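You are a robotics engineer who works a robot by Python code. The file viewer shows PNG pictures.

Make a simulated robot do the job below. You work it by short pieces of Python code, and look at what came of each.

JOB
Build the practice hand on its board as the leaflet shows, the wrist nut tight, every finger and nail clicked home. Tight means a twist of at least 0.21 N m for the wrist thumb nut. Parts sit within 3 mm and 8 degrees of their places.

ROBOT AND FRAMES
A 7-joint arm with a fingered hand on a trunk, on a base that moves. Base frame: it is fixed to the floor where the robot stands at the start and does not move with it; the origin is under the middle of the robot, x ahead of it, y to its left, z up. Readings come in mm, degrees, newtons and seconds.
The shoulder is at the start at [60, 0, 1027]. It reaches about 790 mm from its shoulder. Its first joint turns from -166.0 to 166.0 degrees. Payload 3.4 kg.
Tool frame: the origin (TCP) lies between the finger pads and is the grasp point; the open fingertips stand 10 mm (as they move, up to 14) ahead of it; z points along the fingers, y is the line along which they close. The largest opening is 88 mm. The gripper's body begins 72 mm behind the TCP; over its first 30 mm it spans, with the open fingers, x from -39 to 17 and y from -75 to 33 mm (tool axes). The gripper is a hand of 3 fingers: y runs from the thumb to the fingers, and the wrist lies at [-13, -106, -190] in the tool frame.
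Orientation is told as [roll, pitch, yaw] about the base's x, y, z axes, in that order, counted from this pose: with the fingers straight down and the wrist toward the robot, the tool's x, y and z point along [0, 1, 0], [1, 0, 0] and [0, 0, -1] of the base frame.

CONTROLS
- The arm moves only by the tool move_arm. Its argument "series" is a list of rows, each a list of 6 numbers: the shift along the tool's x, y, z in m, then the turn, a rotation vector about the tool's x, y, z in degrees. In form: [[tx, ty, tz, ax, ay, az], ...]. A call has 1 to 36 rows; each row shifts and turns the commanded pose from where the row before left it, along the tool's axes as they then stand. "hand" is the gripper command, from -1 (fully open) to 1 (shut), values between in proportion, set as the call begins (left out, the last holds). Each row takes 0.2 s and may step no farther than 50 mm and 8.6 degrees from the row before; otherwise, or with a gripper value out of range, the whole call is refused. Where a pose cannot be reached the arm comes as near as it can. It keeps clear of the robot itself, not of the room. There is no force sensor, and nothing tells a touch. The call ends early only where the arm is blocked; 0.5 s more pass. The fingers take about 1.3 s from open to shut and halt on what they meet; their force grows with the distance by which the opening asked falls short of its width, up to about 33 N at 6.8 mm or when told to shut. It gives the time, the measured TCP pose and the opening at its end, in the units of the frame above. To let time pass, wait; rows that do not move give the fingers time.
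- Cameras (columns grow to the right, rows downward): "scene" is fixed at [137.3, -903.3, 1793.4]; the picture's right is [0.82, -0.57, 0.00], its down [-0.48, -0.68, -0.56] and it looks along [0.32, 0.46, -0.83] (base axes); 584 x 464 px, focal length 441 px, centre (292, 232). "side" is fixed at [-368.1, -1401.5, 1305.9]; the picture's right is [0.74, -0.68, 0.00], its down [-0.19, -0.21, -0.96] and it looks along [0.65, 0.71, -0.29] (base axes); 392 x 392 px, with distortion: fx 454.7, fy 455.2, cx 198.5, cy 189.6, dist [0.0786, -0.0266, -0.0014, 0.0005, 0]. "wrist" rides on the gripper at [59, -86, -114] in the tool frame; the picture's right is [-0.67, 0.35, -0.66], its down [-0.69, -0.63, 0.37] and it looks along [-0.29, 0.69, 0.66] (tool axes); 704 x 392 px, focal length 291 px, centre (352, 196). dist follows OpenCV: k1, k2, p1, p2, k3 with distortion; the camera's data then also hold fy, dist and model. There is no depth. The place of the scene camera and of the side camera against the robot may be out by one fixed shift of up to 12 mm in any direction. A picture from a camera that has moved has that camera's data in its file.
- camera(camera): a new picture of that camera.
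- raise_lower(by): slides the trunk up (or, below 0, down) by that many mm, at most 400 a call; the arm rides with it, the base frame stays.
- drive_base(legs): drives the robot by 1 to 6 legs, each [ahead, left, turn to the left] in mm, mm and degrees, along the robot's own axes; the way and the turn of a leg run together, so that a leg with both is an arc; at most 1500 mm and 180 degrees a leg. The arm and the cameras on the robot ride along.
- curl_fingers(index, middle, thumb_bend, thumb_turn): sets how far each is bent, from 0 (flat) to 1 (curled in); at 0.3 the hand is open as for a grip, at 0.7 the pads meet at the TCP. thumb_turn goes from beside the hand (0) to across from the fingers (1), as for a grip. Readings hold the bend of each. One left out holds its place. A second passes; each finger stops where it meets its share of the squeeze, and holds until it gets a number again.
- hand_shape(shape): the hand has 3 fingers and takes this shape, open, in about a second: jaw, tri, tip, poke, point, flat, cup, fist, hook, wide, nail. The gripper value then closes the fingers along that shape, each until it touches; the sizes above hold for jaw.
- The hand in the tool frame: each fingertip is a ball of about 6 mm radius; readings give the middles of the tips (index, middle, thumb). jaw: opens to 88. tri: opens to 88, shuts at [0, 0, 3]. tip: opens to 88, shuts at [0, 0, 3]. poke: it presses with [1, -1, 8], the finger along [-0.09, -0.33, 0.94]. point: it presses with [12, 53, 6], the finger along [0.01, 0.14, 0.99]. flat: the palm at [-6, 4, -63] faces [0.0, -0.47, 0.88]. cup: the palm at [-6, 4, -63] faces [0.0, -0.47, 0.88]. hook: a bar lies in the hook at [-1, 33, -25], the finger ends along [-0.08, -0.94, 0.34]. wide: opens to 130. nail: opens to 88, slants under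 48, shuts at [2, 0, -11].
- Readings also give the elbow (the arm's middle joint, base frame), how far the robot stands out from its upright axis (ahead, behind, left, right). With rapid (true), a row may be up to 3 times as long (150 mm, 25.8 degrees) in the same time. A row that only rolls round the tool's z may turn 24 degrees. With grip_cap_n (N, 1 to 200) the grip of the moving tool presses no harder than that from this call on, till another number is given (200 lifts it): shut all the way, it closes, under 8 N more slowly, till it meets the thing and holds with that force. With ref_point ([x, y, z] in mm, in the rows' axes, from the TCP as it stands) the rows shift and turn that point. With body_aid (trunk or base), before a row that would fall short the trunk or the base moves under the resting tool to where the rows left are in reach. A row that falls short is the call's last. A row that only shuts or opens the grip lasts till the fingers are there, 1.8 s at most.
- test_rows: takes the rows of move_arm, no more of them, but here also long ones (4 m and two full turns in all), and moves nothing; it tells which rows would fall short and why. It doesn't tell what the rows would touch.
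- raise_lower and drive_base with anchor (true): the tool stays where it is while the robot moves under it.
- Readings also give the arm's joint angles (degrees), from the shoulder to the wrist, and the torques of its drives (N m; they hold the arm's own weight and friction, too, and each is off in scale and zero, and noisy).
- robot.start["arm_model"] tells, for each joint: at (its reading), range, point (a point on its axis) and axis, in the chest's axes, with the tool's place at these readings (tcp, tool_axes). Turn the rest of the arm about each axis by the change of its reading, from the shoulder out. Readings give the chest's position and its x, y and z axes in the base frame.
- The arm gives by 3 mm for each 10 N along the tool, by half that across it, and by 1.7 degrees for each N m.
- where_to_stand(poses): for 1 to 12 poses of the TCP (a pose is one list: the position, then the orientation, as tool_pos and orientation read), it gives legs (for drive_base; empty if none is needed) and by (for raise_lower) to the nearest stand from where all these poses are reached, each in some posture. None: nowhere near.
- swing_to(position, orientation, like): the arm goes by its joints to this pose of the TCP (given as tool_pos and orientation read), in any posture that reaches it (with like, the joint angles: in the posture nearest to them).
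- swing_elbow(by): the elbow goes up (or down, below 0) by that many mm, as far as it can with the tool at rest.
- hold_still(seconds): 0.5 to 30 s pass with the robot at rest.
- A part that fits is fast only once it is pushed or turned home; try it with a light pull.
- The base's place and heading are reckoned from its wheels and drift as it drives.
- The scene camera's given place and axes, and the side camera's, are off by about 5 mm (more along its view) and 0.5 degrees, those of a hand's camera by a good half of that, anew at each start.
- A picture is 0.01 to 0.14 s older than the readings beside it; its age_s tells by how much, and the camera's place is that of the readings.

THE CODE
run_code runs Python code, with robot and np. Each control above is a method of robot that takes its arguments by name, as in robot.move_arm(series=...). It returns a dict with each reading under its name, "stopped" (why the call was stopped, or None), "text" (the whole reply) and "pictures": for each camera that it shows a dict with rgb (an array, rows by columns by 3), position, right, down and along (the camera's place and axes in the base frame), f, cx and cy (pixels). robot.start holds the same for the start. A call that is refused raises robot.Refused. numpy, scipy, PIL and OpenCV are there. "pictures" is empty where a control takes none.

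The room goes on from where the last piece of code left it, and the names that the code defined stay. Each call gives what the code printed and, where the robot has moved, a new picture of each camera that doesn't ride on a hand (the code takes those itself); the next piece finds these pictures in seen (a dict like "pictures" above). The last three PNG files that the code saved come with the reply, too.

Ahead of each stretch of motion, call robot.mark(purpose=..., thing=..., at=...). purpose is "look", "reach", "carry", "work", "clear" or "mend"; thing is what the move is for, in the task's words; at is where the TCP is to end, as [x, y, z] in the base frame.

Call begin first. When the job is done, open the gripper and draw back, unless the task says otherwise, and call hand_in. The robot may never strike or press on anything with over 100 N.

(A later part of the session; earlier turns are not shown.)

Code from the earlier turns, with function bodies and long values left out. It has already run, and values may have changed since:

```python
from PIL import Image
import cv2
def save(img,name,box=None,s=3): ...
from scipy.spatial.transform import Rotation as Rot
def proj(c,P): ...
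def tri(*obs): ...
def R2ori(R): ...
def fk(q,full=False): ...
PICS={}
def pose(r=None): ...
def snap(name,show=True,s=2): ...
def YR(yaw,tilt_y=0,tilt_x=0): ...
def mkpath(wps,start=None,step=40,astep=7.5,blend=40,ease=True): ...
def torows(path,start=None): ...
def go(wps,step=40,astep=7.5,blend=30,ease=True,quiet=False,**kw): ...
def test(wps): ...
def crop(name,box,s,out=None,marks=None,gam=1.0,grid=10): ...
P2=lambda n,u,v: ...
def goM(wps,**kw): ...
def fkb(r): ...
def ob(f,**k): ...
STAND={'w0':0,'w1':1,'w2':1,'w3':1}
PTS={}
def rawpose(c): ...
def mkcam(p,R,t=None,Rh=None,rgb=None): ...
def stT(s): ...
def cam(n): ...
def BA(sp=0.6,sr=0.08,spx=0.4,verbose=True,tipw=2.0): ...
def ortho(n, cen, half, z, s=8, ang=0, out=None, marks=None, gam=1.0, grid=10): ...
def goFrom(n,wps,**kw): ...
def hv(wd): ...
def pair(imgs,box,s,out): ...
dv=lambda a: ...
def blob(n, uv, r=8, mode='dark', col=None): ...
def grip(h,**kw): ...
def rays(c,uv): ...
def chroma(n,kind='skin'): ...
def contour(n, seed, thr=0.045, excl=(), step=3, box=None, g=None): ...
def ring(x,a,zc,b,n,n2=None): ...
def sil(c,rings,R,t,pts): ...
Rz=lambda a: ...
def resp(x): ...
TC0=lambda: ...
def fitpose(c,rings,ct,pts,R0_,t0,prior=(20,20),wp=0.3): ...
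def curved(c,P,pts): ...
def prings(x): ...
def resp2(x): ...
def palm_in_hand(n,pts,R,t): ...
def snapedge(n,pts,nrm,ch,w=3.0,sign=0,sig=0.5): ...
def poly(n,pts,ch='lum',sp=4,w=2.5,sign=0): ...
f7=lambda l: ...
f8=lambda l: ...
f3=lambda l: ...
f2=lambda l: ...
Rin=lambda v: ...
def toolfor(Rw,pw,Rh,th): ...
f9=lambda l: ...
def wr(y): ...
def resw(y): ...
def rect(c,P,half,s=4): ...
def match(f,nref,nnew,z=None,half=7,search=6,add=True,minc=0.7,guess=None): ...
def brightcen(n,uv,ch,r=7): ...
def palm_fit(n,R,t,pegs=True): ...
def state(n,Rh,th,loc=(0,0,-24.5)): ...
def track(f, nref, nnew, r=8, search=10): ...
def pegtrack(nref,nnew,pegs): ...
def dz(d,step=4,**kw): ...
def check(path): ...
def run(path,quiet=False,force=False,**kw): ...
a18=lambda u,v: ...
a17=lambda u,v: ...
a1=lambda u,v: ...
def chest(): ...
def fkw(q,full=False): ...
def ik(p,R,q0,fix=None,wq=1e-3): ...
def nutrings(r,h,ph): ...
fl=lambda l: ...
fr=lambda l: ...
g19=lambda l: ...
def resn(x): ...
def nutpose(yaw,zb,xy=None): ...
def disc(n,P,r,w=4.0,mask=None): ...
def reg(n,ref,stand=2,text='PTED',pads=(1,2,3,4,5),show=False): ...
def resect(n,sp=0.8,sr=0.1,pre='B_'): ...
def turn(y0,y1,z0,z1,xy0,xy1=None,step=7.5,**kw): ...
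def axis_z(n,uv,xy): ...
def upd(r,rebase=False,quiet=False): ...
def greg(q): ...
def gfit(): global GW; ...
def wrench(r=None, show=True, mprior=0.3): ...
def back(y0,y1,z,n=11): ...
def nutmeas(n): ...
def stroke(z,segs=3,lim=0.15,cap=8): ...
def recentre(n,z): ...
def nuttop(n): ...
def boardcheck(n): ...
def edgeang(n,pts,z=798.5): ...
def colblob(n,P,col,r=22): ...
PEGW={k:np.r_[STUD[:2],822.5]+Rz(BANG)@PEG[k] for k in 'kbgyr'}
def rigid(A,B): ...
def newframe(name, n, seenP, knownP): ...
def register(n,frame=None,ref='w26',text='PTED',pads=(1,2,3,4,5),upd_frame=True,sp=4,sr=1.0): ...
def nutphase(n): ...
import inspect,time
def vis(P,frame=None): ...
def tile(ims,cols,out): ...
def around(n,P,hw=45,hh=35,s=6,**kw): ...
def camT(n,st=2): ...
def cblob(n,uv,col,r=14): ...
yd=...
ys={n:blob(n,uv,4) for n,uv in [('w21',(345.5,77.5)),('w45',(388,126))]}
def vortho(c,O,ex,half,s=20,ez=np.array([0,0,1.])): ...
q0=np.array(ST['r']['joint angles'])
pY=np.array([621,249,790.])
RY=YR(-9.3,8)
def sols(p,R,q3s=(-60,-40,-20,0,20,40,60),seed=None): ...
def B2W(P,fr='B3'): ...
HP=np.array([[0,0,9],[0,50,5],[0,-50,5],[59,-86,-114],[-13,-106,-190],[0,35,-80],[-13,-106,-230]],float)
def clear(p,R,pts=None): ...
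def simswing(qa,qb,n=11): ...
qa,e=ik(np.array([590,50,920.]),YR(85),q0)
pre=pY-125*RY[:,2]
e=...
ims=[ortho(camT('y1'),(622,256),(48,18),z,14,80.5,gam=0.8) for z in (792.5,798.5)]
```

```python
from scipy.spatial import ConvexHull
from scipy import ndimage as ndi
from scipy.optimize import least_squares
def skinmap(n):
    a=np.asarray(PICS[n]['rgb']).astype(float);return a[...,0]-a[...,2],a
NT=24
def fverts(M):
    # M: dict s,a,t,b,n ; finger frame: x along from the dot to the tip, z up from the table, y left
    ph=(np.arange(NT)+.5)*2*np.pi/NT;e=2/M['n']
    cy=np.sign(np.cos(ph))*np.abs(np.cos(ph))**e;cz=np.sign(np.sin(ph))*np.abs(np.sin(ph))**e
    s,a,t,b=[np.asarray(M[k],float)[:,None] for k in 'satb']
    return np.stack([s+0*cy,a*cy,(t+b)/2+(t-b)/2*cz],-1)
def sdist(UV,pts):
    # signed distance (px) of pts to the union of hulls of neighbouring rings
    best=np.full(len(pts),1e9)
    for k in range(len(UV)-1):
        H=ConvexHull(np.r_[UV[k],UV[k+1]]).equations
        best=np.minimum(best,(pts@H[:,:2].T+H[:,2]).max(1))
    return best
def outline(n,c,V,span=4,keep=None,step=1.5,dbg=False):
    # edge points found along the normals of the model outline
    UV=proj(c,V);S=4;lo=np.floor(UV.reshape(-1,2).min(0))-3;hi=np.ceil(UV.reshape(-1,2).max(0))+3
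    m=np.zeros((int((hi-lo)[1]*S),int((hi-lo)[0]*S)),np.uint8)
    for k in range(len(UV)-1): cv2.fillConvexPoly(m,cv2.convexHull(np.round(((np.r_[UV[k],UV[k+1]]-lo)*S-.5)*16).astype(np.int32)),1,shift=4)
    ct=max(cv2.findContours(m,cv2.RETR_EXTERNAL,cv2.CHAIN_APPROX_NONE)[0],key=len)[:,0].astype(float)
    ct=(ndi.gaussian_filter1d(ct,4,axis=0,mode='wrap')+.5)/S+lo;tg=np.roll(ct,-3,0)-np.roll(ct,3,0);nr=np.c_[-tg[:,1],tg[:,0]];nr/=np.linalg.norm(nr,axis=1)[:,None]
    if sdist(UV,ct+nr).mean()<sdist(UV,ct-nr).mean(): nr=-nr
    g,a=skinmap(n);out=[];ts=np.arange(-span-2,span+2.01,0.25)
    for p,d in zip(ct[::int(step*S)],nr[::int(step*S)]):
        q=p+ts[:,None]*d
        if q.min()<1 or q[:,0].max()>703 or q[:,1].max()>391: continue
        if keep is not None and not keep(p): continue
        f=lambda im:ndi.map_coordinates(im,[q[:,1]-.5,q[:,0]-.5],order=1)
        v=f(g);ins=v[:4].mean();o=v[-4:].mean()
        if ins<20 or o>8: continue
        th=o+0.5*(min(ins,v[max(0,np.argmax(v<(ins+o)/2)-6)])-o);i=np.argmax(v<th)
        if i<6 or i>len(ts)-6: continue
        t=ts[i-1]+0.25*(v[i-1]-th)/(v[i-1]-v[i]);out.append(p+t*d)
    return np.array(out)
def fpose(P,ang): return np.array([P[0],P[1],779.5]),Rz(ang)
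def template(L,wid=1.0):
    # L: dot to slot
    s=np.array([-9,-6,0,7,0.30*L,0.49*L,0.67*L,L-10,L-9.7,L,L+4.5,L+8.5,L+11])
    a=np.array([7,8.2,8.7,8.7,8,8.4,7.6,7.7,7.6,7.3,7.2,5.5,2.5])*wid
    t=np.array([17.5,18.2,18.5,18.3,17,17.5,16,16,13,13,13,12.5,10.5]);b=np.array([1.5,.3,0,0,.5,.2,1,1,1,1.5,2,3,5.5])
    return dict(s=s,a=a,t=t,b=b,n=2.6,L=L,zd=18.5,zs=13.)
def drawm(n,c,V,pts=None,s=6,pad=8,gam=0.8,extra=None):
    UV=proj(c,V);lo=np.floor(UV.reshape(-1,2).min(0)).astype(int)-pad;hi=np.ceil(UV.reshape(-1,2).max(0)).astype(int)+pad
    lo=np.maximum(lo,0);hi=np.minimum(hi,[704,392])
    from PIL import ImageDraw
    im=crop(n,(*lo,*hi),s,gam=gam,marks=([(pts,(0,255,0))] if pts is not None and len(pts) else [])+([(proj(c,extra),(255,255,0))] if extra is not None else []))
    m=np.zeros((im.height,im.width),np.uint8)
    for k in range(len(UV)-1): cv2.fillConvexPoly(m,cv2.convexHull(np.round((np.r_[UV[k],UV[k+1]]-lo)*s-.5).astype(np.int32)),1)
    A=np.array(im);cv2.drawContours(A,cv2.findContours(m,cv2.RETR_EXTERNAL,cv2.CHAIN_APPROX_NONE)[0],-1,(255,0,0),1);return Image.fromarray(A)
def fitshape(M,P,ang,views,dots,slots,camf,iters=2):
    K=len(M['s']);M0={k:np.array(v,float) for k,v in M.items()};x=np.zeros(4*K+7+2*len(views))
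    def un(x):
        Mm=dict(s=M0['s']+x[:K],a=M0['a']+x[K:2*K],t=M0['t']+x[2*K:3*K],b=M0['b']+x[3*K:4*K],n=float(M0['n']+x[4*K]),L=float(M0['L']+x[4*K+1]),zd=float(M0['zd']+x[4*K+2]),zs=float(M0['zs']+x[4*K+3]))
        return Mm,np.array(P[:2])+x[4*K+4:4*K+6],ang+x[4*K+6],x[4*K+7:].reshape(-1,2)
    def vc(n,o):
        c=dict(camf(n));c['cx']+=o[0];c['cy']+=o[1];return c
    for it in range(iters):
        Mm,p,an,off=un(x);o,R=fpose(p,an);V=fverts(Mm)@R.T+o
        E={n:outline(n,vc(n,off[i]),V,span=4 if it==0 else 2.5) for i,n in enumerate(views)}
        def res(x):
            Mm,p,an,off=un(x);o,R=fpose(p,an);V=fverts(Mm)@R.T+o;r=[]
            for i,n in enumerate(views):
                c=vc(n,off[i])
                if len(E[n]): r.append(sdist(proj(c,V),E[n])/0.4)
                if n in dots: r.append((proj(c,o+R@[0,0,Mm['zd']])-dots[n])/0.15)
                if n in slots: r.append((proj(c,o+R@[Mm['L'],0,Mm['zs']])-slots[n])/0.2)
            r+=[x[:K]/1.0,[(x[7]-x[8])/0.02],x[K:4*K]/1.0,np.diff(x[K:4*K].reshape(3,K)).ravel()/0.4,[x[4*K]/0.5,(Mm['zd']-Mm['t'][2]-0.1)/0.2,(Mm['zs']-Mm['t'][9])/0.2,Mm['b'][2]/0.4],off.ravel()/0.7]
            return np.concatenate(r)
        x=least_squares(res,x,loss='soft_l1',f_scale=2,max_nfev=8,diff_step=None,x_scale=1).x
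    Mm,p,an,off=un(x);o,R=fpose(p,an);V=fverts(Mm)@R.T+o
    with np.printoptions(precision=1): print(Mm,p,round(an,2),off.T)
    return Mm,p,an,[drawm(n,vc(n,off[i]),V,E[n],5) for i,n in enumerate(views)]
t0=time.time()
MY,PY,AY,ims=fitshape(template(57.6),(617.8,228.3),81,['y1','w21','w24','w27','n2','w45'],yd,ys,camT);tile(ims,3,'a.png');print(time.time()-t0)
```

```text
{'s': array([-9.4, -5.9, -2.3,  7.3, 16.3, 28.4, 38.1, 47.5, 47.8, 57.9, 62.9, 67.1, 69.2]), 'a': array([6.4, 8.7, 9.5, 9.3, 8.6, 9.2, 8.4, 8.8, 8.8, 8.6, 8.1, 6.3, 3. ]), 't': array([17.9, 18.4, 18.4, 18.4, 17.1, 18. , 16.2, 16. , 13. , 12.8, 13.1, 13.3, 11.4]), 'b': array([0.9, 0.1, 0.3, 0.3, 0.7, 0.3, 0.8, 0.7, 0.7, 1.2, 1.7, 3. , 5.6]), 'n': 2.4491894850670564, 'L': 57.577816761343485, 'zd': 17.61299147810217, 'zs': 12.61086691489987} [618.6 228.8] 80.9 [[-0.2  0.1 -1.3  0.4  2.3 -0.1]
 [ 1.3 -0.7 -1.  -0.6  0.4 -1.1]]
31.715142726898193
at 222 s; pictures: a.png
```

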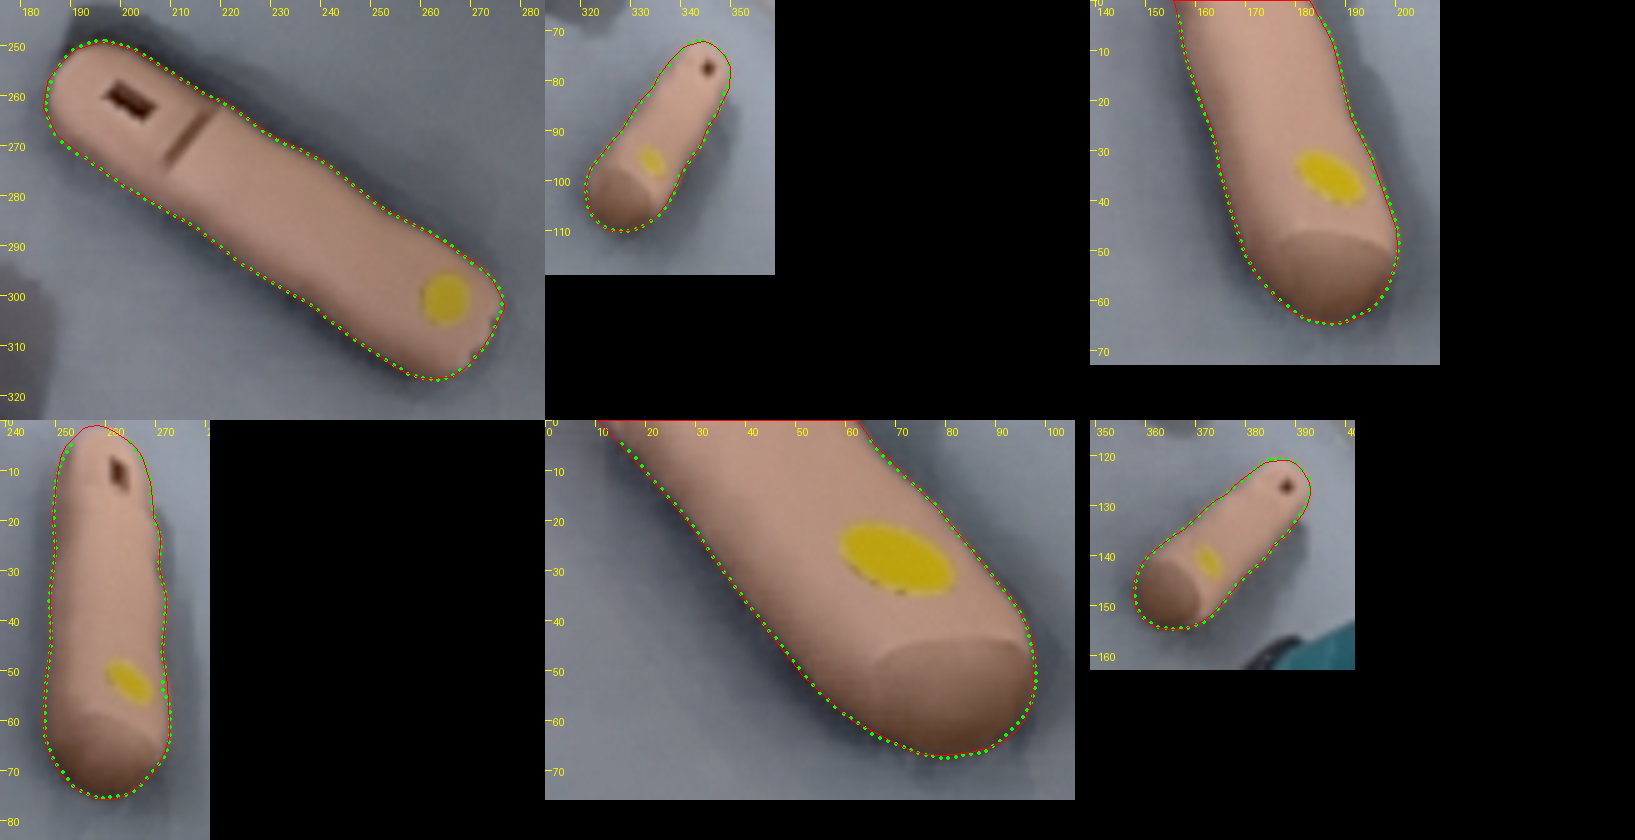

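```python
def planeimg(c,o,R,cen,half,s=8):
    a=(np.arange(int(2*half[0]*s))+.5)/s-half[0];b=(np.arange(int(2*half[1]*s))+.5)/s-half[1]
    Lc=np.array(cen,float)+a[None,:,None]*np.array([1.,0,0])+b[:,None,None]*np.array([0,1.,0])
    uv=(proj(c,Lc@R.T+o)-.5).astype(np.float32)
    return cv2.remap(np.asarray(c['rgb']).astype(np.float32),uv[...,0],uv[...,1],cv2.INTER_CUBIC),Lc
def findslot(c,M,o,R):
    cen=np.array([M['L'],0,M['zs']])
    for it in range(4):
        u=proj(c,o+R@cen)
        if not(4<u[0]<700 and 4<u[1]<388): return None
        I,Lc=planeimg(c,o,R,cen,(6,3.6));g=I[...,0];bg=np.percentile(g,70);w=np.clip((1-g/bg-0.15)/0.2,0,1)*(I[...,0]>=I[...,2])
        if w.sum()<300: return None
        cen=(Lc*w[...,None]).sum((0,1))/w.sum()
    return proj(c,o+R@cen)
def finddot(c,M,o,R,col):
    cen=np.array([0,0,M['zd']])
    for it in range(4):
        u=proj(c,o+R@cen)
        if not(6<u[0]<698 and 6<u[1]<386): return None
        I,Lc=planeimg(c,o,R,cen,(6,6));R_,G_,B_=I[...,0],I[...,1],I[...,2];s=I.sum(-1)+20
        g={'y':(G_-B_)/s,'g':(G_-R_)/s,'b':(B_-R_)/s,'r':(R_-G_)/s,'k':-R_/255}[col];rr=np.linalg.norm(Lc-cen,axis=-1)
        pk=np.percentile(g[rr<4.5],85);ringv=g[(rr>4.6)&(rr<5.6)];bg=np.median(ringv)
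        if pk-bg<0.08: return None
        w=np.clip(((g-bg)/(pk-bg)-0.3)/0.4,0,1)*(rr<5.5);cen=(Lc*w[...,None]).sum((0,1))/w.sum()
    sk=(R_-B_)[(rr>4.6)&(rr<5.6)]
    if (sk>10).mean()<0.9: return None
    return proj(c,o+R@cen)
def fitfinger(n,c,M,o0,R0,sp=(5,5,0.01),sr=(0.01,0.01,5),col=None,smin=-99,piv=30,spans=(7,3,2.5),show=None,quiet=False):
    V0=fverts(M);pv=np.array([piv,0,9.]);x=np.zeros(6)
    def un(x):
        R=R0@Rot.from_rotvec(np.radians(x[3:])).as_matrix();return o0+R0@(pv+x[:3])-R@pv,R
    for span in spans:
        o,R=un(x);V=V0@R.T+o
        ss=np.linspace(-10,M['s'][-1],80);ax=proj(c,o+np.c_[ss,0*ss,0*ss+9]@R.T)
        E=outline(n,c,V,span,keep=lambda p:ss[np.argmin(np.linalg.norm(ax-p,axis=1))]>smin)
        us=findslot(c,M,o,R);ud=finddot(c,M,o,R,col) if col else None
        def res(x,parts=False):
            o,R=un(x);r=[sdist(proj(c,V0@R.T+o),E)/0.6 if len(E) else np.zeros(0)]
            r.append((proj(c,o+R@[M['L'],0,M['zs']])-us)/0.2 if us is not None else np.zeros(0))
            r.append((proj(c,o+R@[0,0,M['zd']])-ud)/0.2 if ud is not None else np.zeros(0))
            if parts: return r
            return np.concatenate(r+[x[:3]/np.array(sp),x[3:]/np.array(sr)])
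        s=least_squares(res,x,loss='soft_l1',f_scale=2,x_scale=np.r_[np.minimum(sp,1),np.minimum(sr,1)]);x=s.x
    o,R=un(x);r=res(x,True);sdv=np.sqrt(np.diag(np.linalg.inv(s.jac.T@s.jac)))
    info=dict(N=len(E),rms=float(np.sqrt(np.mean(r[0]**2))*0.6) if len(E) else 9,x=x,us=us,ud=ud)
    if not quiet:
        with np.printoptions(precision=2): print(n,'fit dx',x,'sd',sdv,'N',len(E),'rms %.2f mean %.2f'%(info['rms'],r[0].mean()*.6 if len(E) else 0),'slot',r[1]*.2,'dot',r[2]*.2,'| o',o,'rpy',Rot.from_matrix(R).as_euler('xyz',degrees=True))
    if show: drawm(n,c,V0@R.T+o,E,6,extra=np.array([o+R@[M['L'],0,M['zs']],o+R@[0,0,M['zd']]])).save(show)
    return o,R,info
oY,RYf,inf=fitfinger('y1',cam('y1'),MY,*fpose(PY,AY),col='y')
def grasppose(o,R,sg,lean,zt=12.0):
    ang=np.degrees(np.arctan2(R[1,0],R[0,0]));Rt=YR(ang-90,lean);tipc=o+R@[sg,0,zt-3];return tipc-3*Rt[:,2],Rt
pY,RY=grasppose(oY,RYf,15,4);print(pY,R2ori(RY))
goFrom('y1',[(pY+[0,0,25],RY)]);snap('y2',False);STAND['y2']=2
o2,R2,inf=fitfinger('y2',cam('y2'),MY,oY,RYf,col='y',show='a.png');save(PICS['y2']['rgb'],'b.png',None,2)
```

```text
y1 fit dx [-0.48  0.9  -0.   -0.   -0.   -0.02] sd [0.07 0.04 0.01 0.01 0.01 0.1 ] N 134 rms 0.19 mean -0.01 slot [ 0.09 -0.12] dot [-0.06  0.  ] | o [617.6  228.49 779.5 ] rpy [-0.   -0.   80.88]
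[619.9 243.1 791.5] [ 4.  -0.  -9.1]
t 223.5 pos [618.9, 242.5, 817.9] ori [3.5, 0.2, -8.9] w 44.0 stop None | cmd [619.9 243.1 816.5] [ 4.   0.  -9.1]
   q [-79.5, 62.9, -51.7, 77.1, 22.5, 33.1, 51.4] tq [0.0, -11.43, -4.52, -3.89, -0.11, -0.37, 0.0] chest [122.3, -128.0, 1023.3]
y2 fit dx [ 0.65 -0.51  0.   -0.   -0.   -0.01] sd [0.07 0.04 0.01 0.01 0.01 0.11] N 138 rms 0.47 mean 0.33 slot [ 0.11 -0.07] dot [] | o [618.2  229.06 779.5 ] rpy [-0.   -0.   80.87]
at 223 s; pictures: scene, side, a.png, b.png
```

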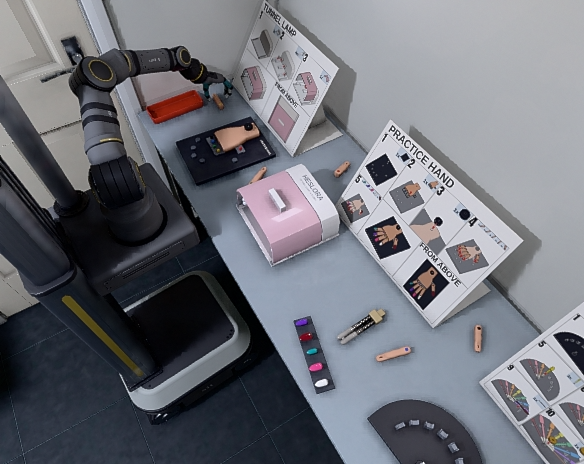

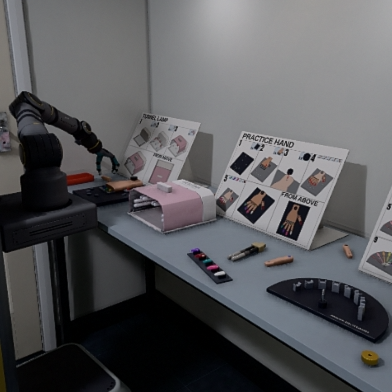

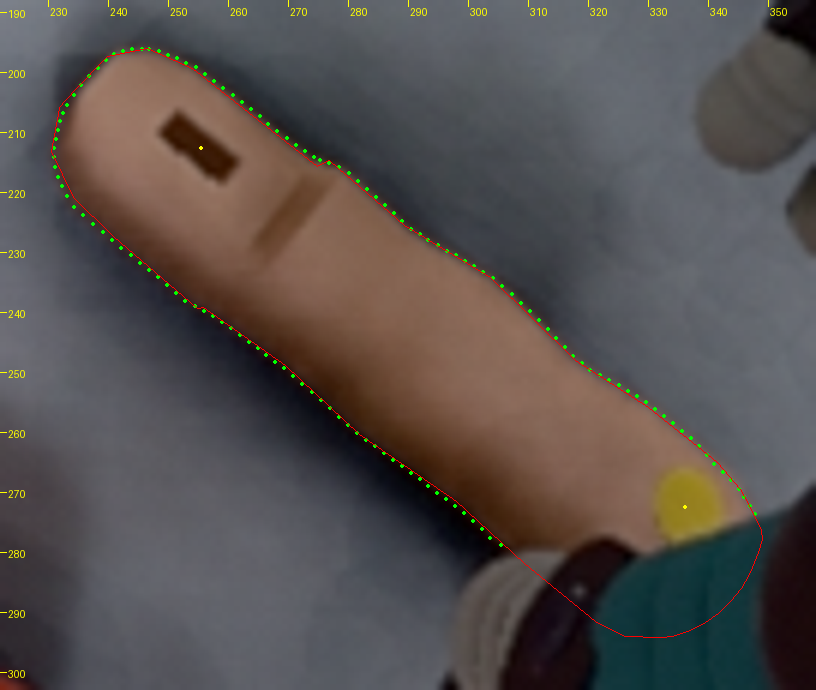

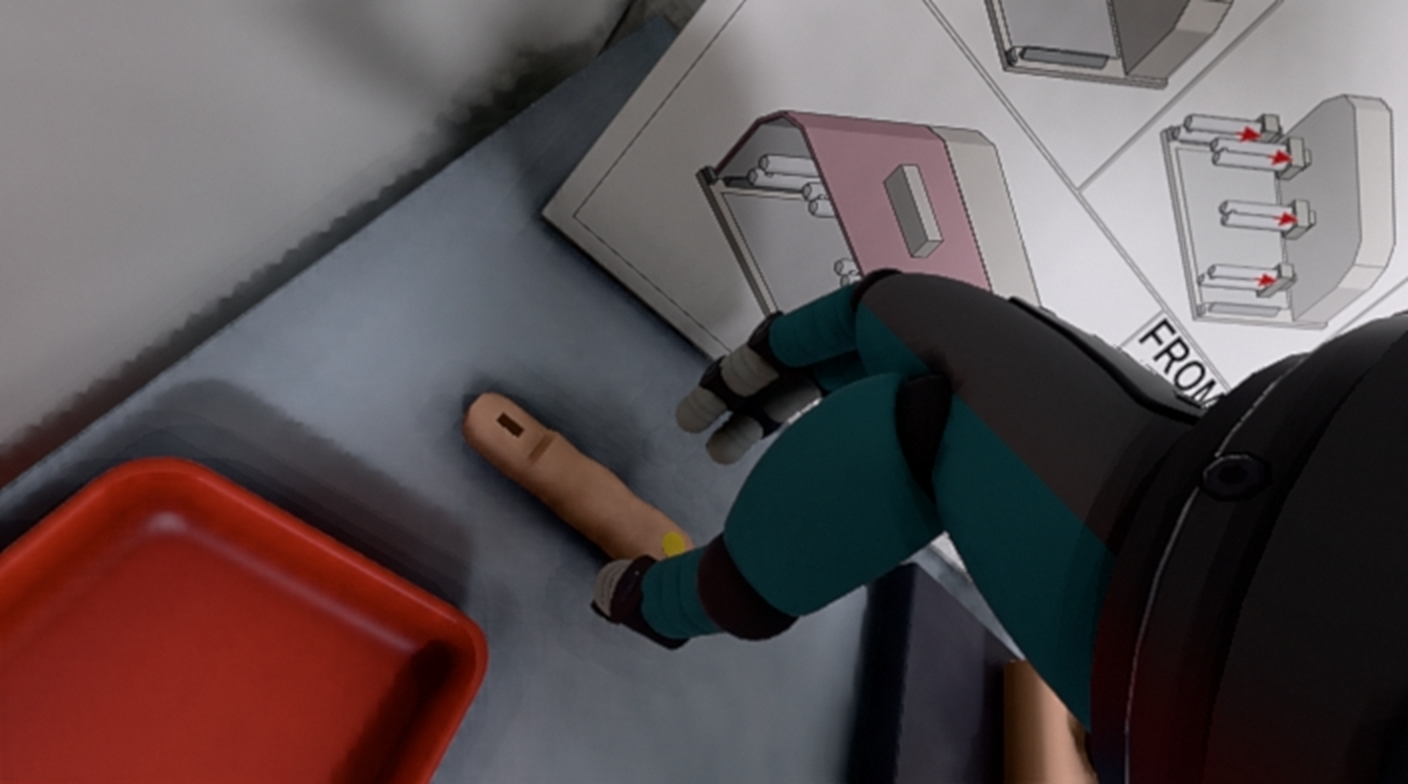

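```python
pY,RY=grasppose(o2,R2,15,4)
goFrom('y2',[(pY,RY)],step=15,blend=8);snap('y3',False);STAND['y3']=2
o3,R3,inf=fitfinger('y3',cam('y3'),MY,o2,R2,col='y',smin=8,show='a.png')
c=cam('y3');rel=R3.T@(c['tp']-o3);print('TCP in piece frame',rel)
if inf['N']>60 and abs(rel[1])<2.5 and abs(rel[2]-12)<2.2:
    grip(1,grip_cap_n=10);snap('y4',False);STAND['y4']=2
    o4,R4,inf=fitfinger('y4',cam('y4'),MY,o3,R3,sp=(2,2,1),sr=(5,3,4),col='y',smin=25,show='b.png')
    save(PICS['y4']['rgb'],'c.png',(180,120,460,340),5)
```

```text
t 224.4 pos [619.8, 243.6, 790.6] ori [4.3, 0.2, -8.8] w 44.0 stop None | cmd [620.5 243.7 791.5] [ 4.   0.  -9.1]
   q [-78.2, 65.5, -49.7, 76.8, 23.5, 30.0, 52.0] tq [0.01, -11.37, -4.46, -3.63, -0.09, -0.37, 0.0] chest [122.3, -128.0, 1023.3]
y3 fit dx [ 0.45  1.69  0.   -0.   -0.    0.17] sd [0.06 0.04 0.01 0.01 0.01 0.11] N 140 rms 0.43 mean 0.18 slot [ 0.33 -0.04] dot [] | o [616.69 229.76 779.5 ] rpy [-0.   -0.   81.03]
TCP in piece frame [15.3 -1.9 11.4]
t 226.2 pos [619.7, 243.5, 790.5] ori [4.3, 0.3, -8.8] w 14.3 stop None | cmd [620.5 243.7 791.5] [ 4.   0.  -9.1]
   q [-78.2, 65.5, -49.7, 76.9, 23.5, 30.0, 52.0] tq [-0.22, -11.42, -4.71, -3.69, -0.14, -0.34, -0.01] chest [122.3, -128.0, 1023.3]
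   tips [[4.5, 11.7, 3.1], [-9.3, 10.7, 2.7], [0.2, -14.4, 1.9]] bend [0.65, 0.65, 0.62, 1.0]
y4 fit dx [-0.24  1.58  2.17 -3.41  0.19 -0.73] sd [0.07 0.41 0.61 1.19 1.12 0.76] N 107 rms 0.33 mean 0.06 slot [0.1  0.77] dot [] | o [615.23 229.72 781.77] rpy [-3.41  0.16 80.3 ]
at 226 s; pictures: scene, side, a.png, b.png, c.png
```

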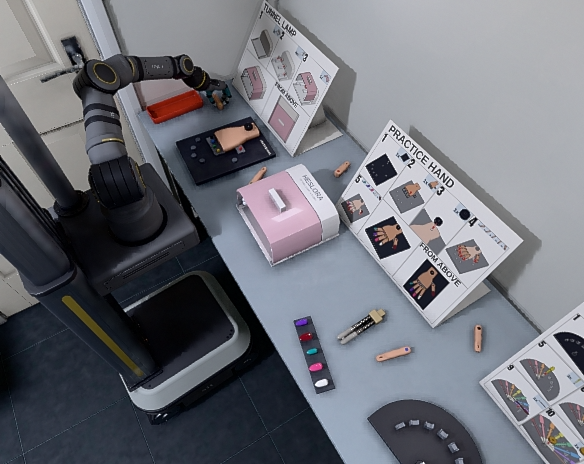

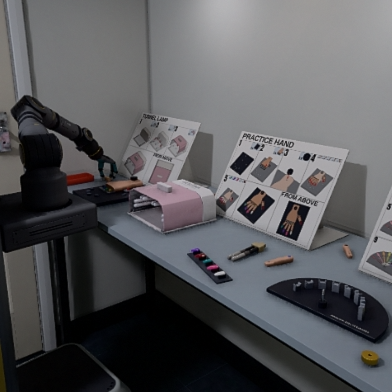

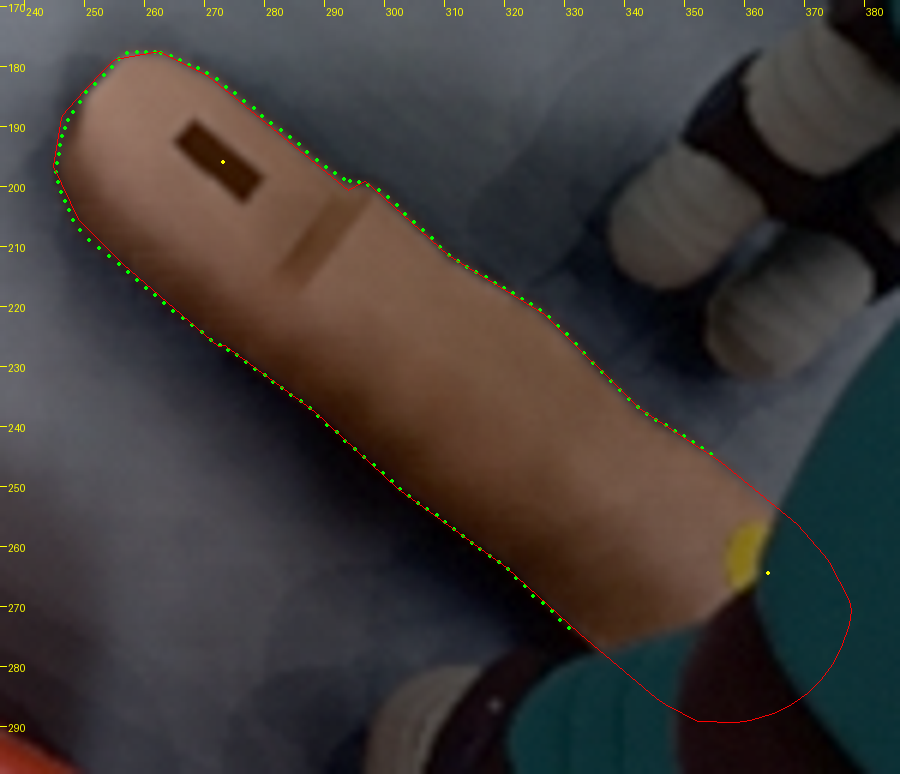

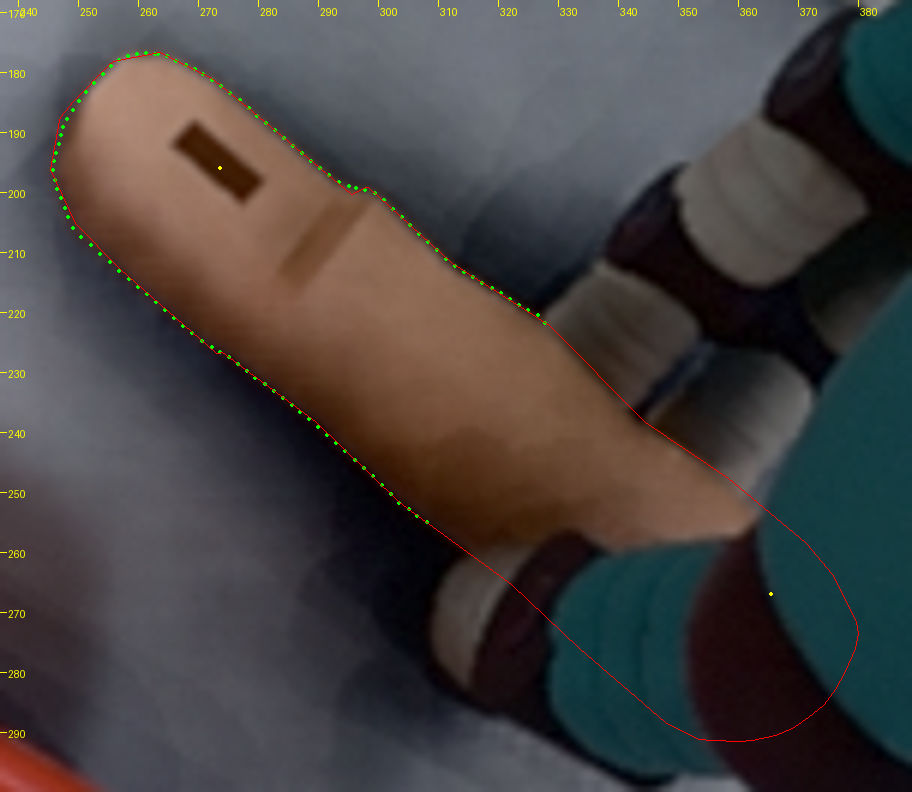

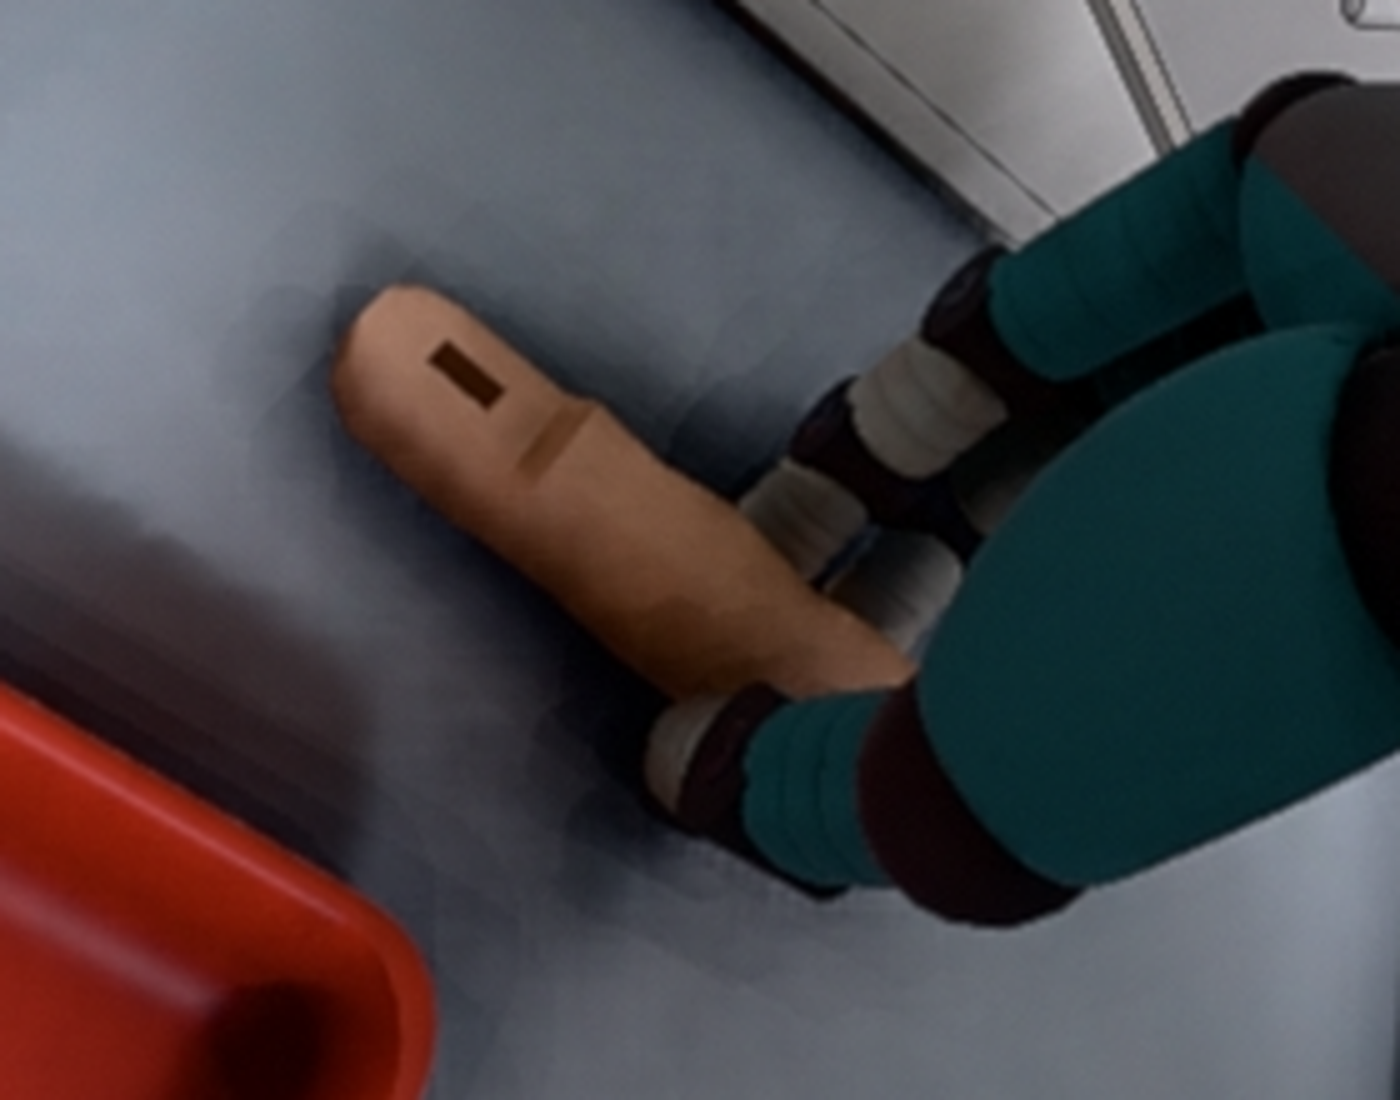

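```python
ys['y1']=findslot(cam('y1'),MY,oY,RYf);ys['y2']=findslot(cam('y2'),MY,o2,R2);ys['y3']=findslot(cam('y3'),MY,o3,R3)
crop('y2',(322,258,352,288),16,'b.png',gam=0.7,grid=5);crop('y3',(348,248,378,278),16,'c.png',gam=0.7,grid=5)
def dotedge(n,c,M,o,R,col,rad=3.75):
    # centre of a partly hidden dot from its visible rim
    cen=np.array([0,0,M['zd']]);I,Lc=planeimg(c,o,R,cen,(8,8));R_,G_,B_=I[...,0],I[...,1],I[...,2];s=I.sum(-1)+20
    g={'y':(np.minimum(G_,R_)-B_)/s,'g':(G_-R_)/s,'b':(B_-R_)/s,'r':(R_-G_)/s,'k':-R_/255}[col];skin=(R_-B_>15)
    pts=[]
    for a in np.arange(0,360,6):
        t=np.arange(1,6.5,0.1);q=(t[:,None]*dv(a)[:2]+8)*8-.5;f=lambda im:ndi.map_coordinates(im.astype(float),[q[:,1],q[:,0]],order=1)
        v=f(g)
        if f(skin)[-25:].min()<1 or v[:12].max()-v[-6:].mean()<0.1: continue
        th=(v[:20].max()+v[-6:].mean())/2;i=len(v)-np.argmax(v[::-1]>th)-1;pts.append(t[i]*dv(a)[:2])
    pts=np.array(pts)
    if len(pts)<12: return None
    s=least_squares(lambda x:np.r_[(np.linalg.norm(pts-x[:2],axis=1)-x[2])/0.15,(x[2]-rad)/0.05],[0,0,rad],loss='soft_l1').x
    print(n,'dot rim',len(pts),s.round(2));return proj(c,o+R@(cen+[s[0],s[1],0]))
for n,o,R in [('y1',oY,RYf),('y2',o2,R2),('y3',o3,R3)]:
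    u=dotedge(n,cam(n),MY,o,R,'y');print(u)
    if u is not None and n!='y1': yd[n]=u
```

```text
y1 dot rim 35 [-0.1 -0.   3.7]
[265.2 300.7]
y2 dot rim 25 [-0.6 -0.1  3.9]
[336.9 272.9]
y3 dot rim 14 [0.8 0.2 3.8]
[362.8 263.9]
at 226 s; pictures: b.png, c.png
```

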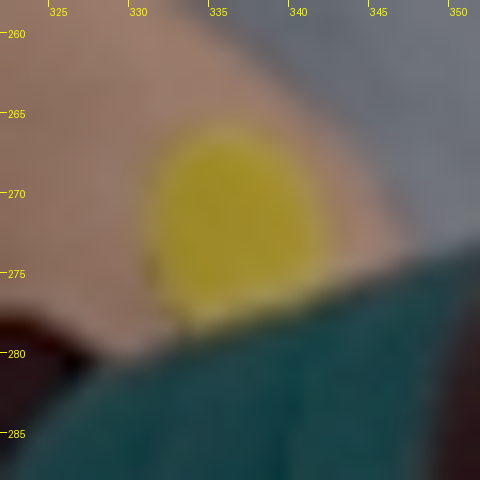

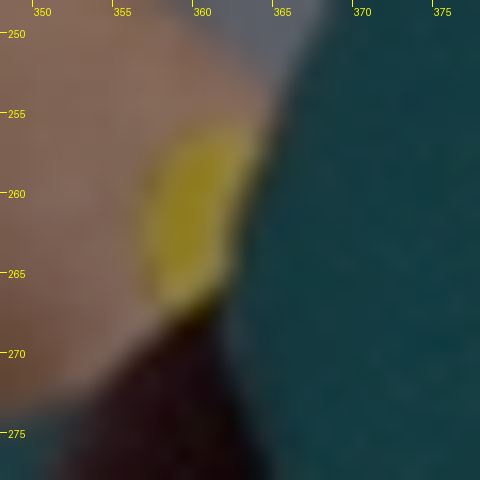

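```python
yd.pop('y3',None)
MY,PY,AY,ims=fitshape(MY,PY,AY,['y1','y2','y3','w21','w27','n2'],yd,ys,camT,iters=2);tile(ims,3,'a.png')
o3,R3,inf=fitfinger('y3',cam('y3'),MY,o3,R3,col='y',smin=8)
def inhand(n,M,Rh,th,sg,smin,sp=(1,0.4,0.8),sr=(3,2,2),show=None,col=None,tips=True):
    # Rh,th: prior pose of the piece in the tool frame; its axis is first put midway between the pads
    c=dict(TC0());c['rgb']=PICS[n]['rgb'];th=np.array(th,float)
    if tips:
        T=PICS[n]['tips'];ym=((T[0,1]+T[1,1])/2+T[2,1])/2-0.2;ax=th+Rh@[sg,0,9];th=th+[0,ym-ax[1],0]
    o,R,inf=fitfinger(n,c,M,th,Rh,sp=sp,sr=sr,smin=smin,piv=sg,spans=(5,3,2.5),show=show,col=col,quiet=True)
    with np.printoptions(precision=2): print(n,'in hand: dx',inf['x'],'N',inf['N'],'rms %.2f'%inf['rms'],'slot',inf['us'] is not None,'| origin',o,'axis at grip',o+R@[sg,0,9],'rpy',Rot.from_matrix(np.diag([1,-1,-1.])@R).as_euler('xyz',degrees=True))
    return R,o
c=cam('y3');Rh,th=c['tR'].T@R3,c['tR'].T@(o3-c['tp'])
print('before',th,th+Rh@[15,0,9],Rot.from_matrix(np.diag([1,-1,-1.])@Rh).as_euler('xyz',degrees=True))
RhY,thY=inhand('y4',MY,Rh,th,15,25,show='b.png')
```

```text
{'s': array([-9.5, -7.5, -3.5,  7.4, 16. , 28.3, 37.7, 47.6, 47.9, 58.2, 63.4, 67.2, 69.4]), 'a': array([5.2, 7.7, 9.2, 9. , 8.3, 8.9, 8.1, 8.6, 8.7, 8.6, 8.2, 6.3, 3. ]), 't': array([17. , 17.6, 17.7, 18.2, 16.8, 17.9, 15.8, 15.7, 13.2, 12.6, 12.7, 13. , 12.2]), 'b': array([1.1, 0.8, 0.7, 0.4, 0.5, 0.3, 0.5, 0.4, 0.5, 0.5, 0.6, 2.2, 5.4]), 'n': 2.886500086073607, 'L': 57.953551927646664, 'zd': 17.655740766410773, 'zs': 12.263668173205954} [618.3 228.7] 80.75 [[ 0.1  0.  -2.7  0.2  0.7  2.9]
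 [ 1.1  0.2  1.6 -0.6 -0.5  0.3]]
y3 fit dx [-0.37 -0.13 -0.   -0.    0.   -0.27] sd [0.06 0.04 0.01 0.01 0.01 0.11] N 143 rms 0.22 mean -0.13 slot [ 0.31 -0.08] dot [] | o [616.61 229.4  779.5 ] rpy [-0.   -0.   80.76]
before [-16.5  -1.8  10.2] [-0.8 -1.8  2.4] [-0.2  4.3 -0.2]
y4 in hand: dx [ 0.01  0.14  0.03  0.59 -0.08 -0.78] N 106 rms 0.15 slot True | origin [-16.45  -2.25  10.2 ] axis at grip [-0.83 -1.94  2.33] rpy [ 0.32  4.22 -0.96]
at 226 s; pictures: b.png
```

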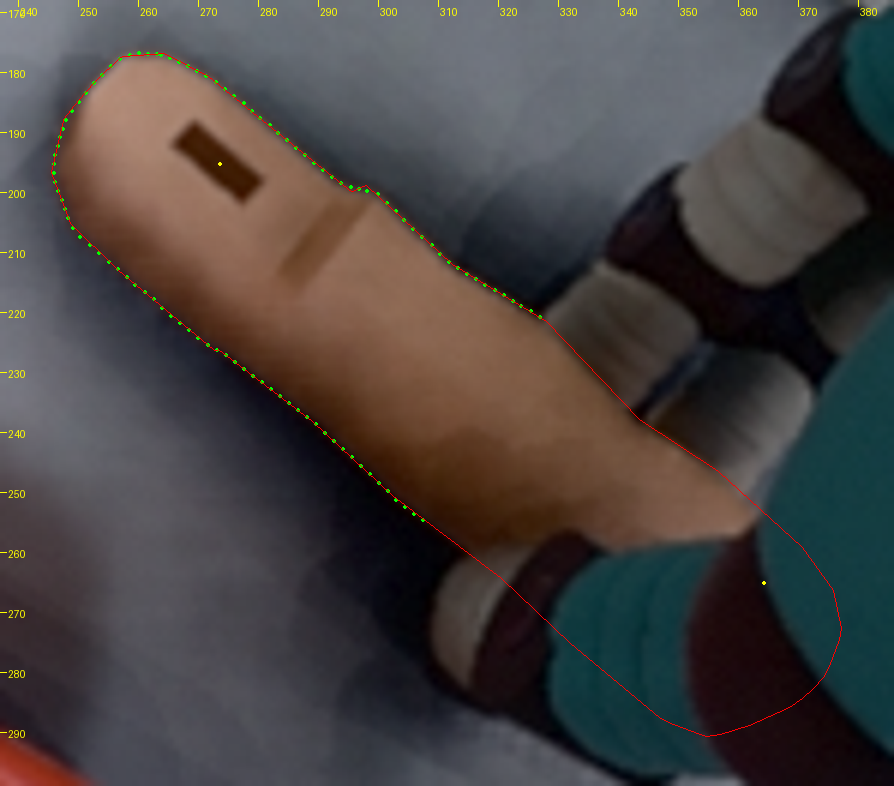

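```python
PADOF={'y':4,'g':3,'b':2,'k':1,'r':5}
FANG={k:float(np.degrees(np.arctan2(*(PTS[f'B_pad{i}'][:2]-np.array(PEGW[k][:2]))[::-1]))) for k,i in PADOF.items()};print(FANG,{k:np.round(v,1) for k,v in PEGW.items()})
def ftarget(k,z,Rh,th,pitch=0):
    return toolfor(Rz(FANG[k])@Rot.from_euler('y',pitch,degrees=True).as_matrix(),np.r_[PEGW[k][:2],z],Rh,th)
pT,RT=ftarget('y',824,RhY,thY);print(pT,R2ori(RT))
robot.mark(purpose='carry',thing='index finger (yellow dot)',at=[float(x) for x in B2W(pT-[0,0,20])])
STAND['y4']='B3';c=cam('y4');p0,R0=c['tp'],c['tR']
goFrom('y4',[(p0+[0,-3,45],R0),(p0+[-25,-50,85],YR(10,4)),(pT+[10,15,45],YR(85,4)),(pT+[0,0,20],RT),(pT,RT)],blend=25)
snap('y5');register('y5','B3',text='')
RhY,thY=inhand('y5',MY,RhY,thY,15,25,show='a.png')
state('y5',RhY,thY,(MY['L'],0,0));
```

```text
{'y': -174.99365544881073, 'g': 175.04106213542525, 'b': 164.89111153685536, 'k': 152.19667207863, 'r': -142.13160089167212} {'k': array([503.6,  97.8, 814.3]), 'b': array([497.2,  77.8, 814.2]), 'g': array([492.4,  56.8, 814.2]), 'y': array([494.7,  35.2, 814.2]), 'r': array([557.4,   7.3, 814.7])}
[478.9  35.7 835.4] [ 4.2 -0.4 96. ]
t 230.2 pos [480.9, 27.8, 834.9] ori [4.0, -0.1, 92.8] w 13.1 stop None | cmd [478.9  35.7 835.4] [ -0.1  -0.6 101.7]
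   q [29.7, 26.8, 41.6, 123.2, 32.0, 40.1, -108.1] tq [-0.39, -7.09, 1.73, -3.72, 0.25, 0.2, 0.03] chest [122.2, -129.3, 1021.8]
frame B3 turn 3.22 shift [-1.5 -1.5]
frame B3 turn 0.02 shift [ 0. -0.]
y5 resect [-0.17 -0.93  0.81  0.07 -0.04 -0.08] {'B_pad1': 0.8, 'B_pad2': 0.4, 'B_pad3': 0.9, 'B_pad4': 0.7}
y5 in hand: dx [-0.27  0.11  0.1   0.28 -2.3  -1.68] N 105 rms 0.25 slot True | origin [-16.37  -1.95  10.7 ] axis at grip [-1.09 -1.17  2.21] rpy [ 0.5   1.94 -2.66]
y5 origin [495.61  32.81 822.94] loc [437.91  29.32 827.11] rpy [   0.83   -4.13 -176.54]
at 230 s; pictures: scene, side, y5.png, a.png
```

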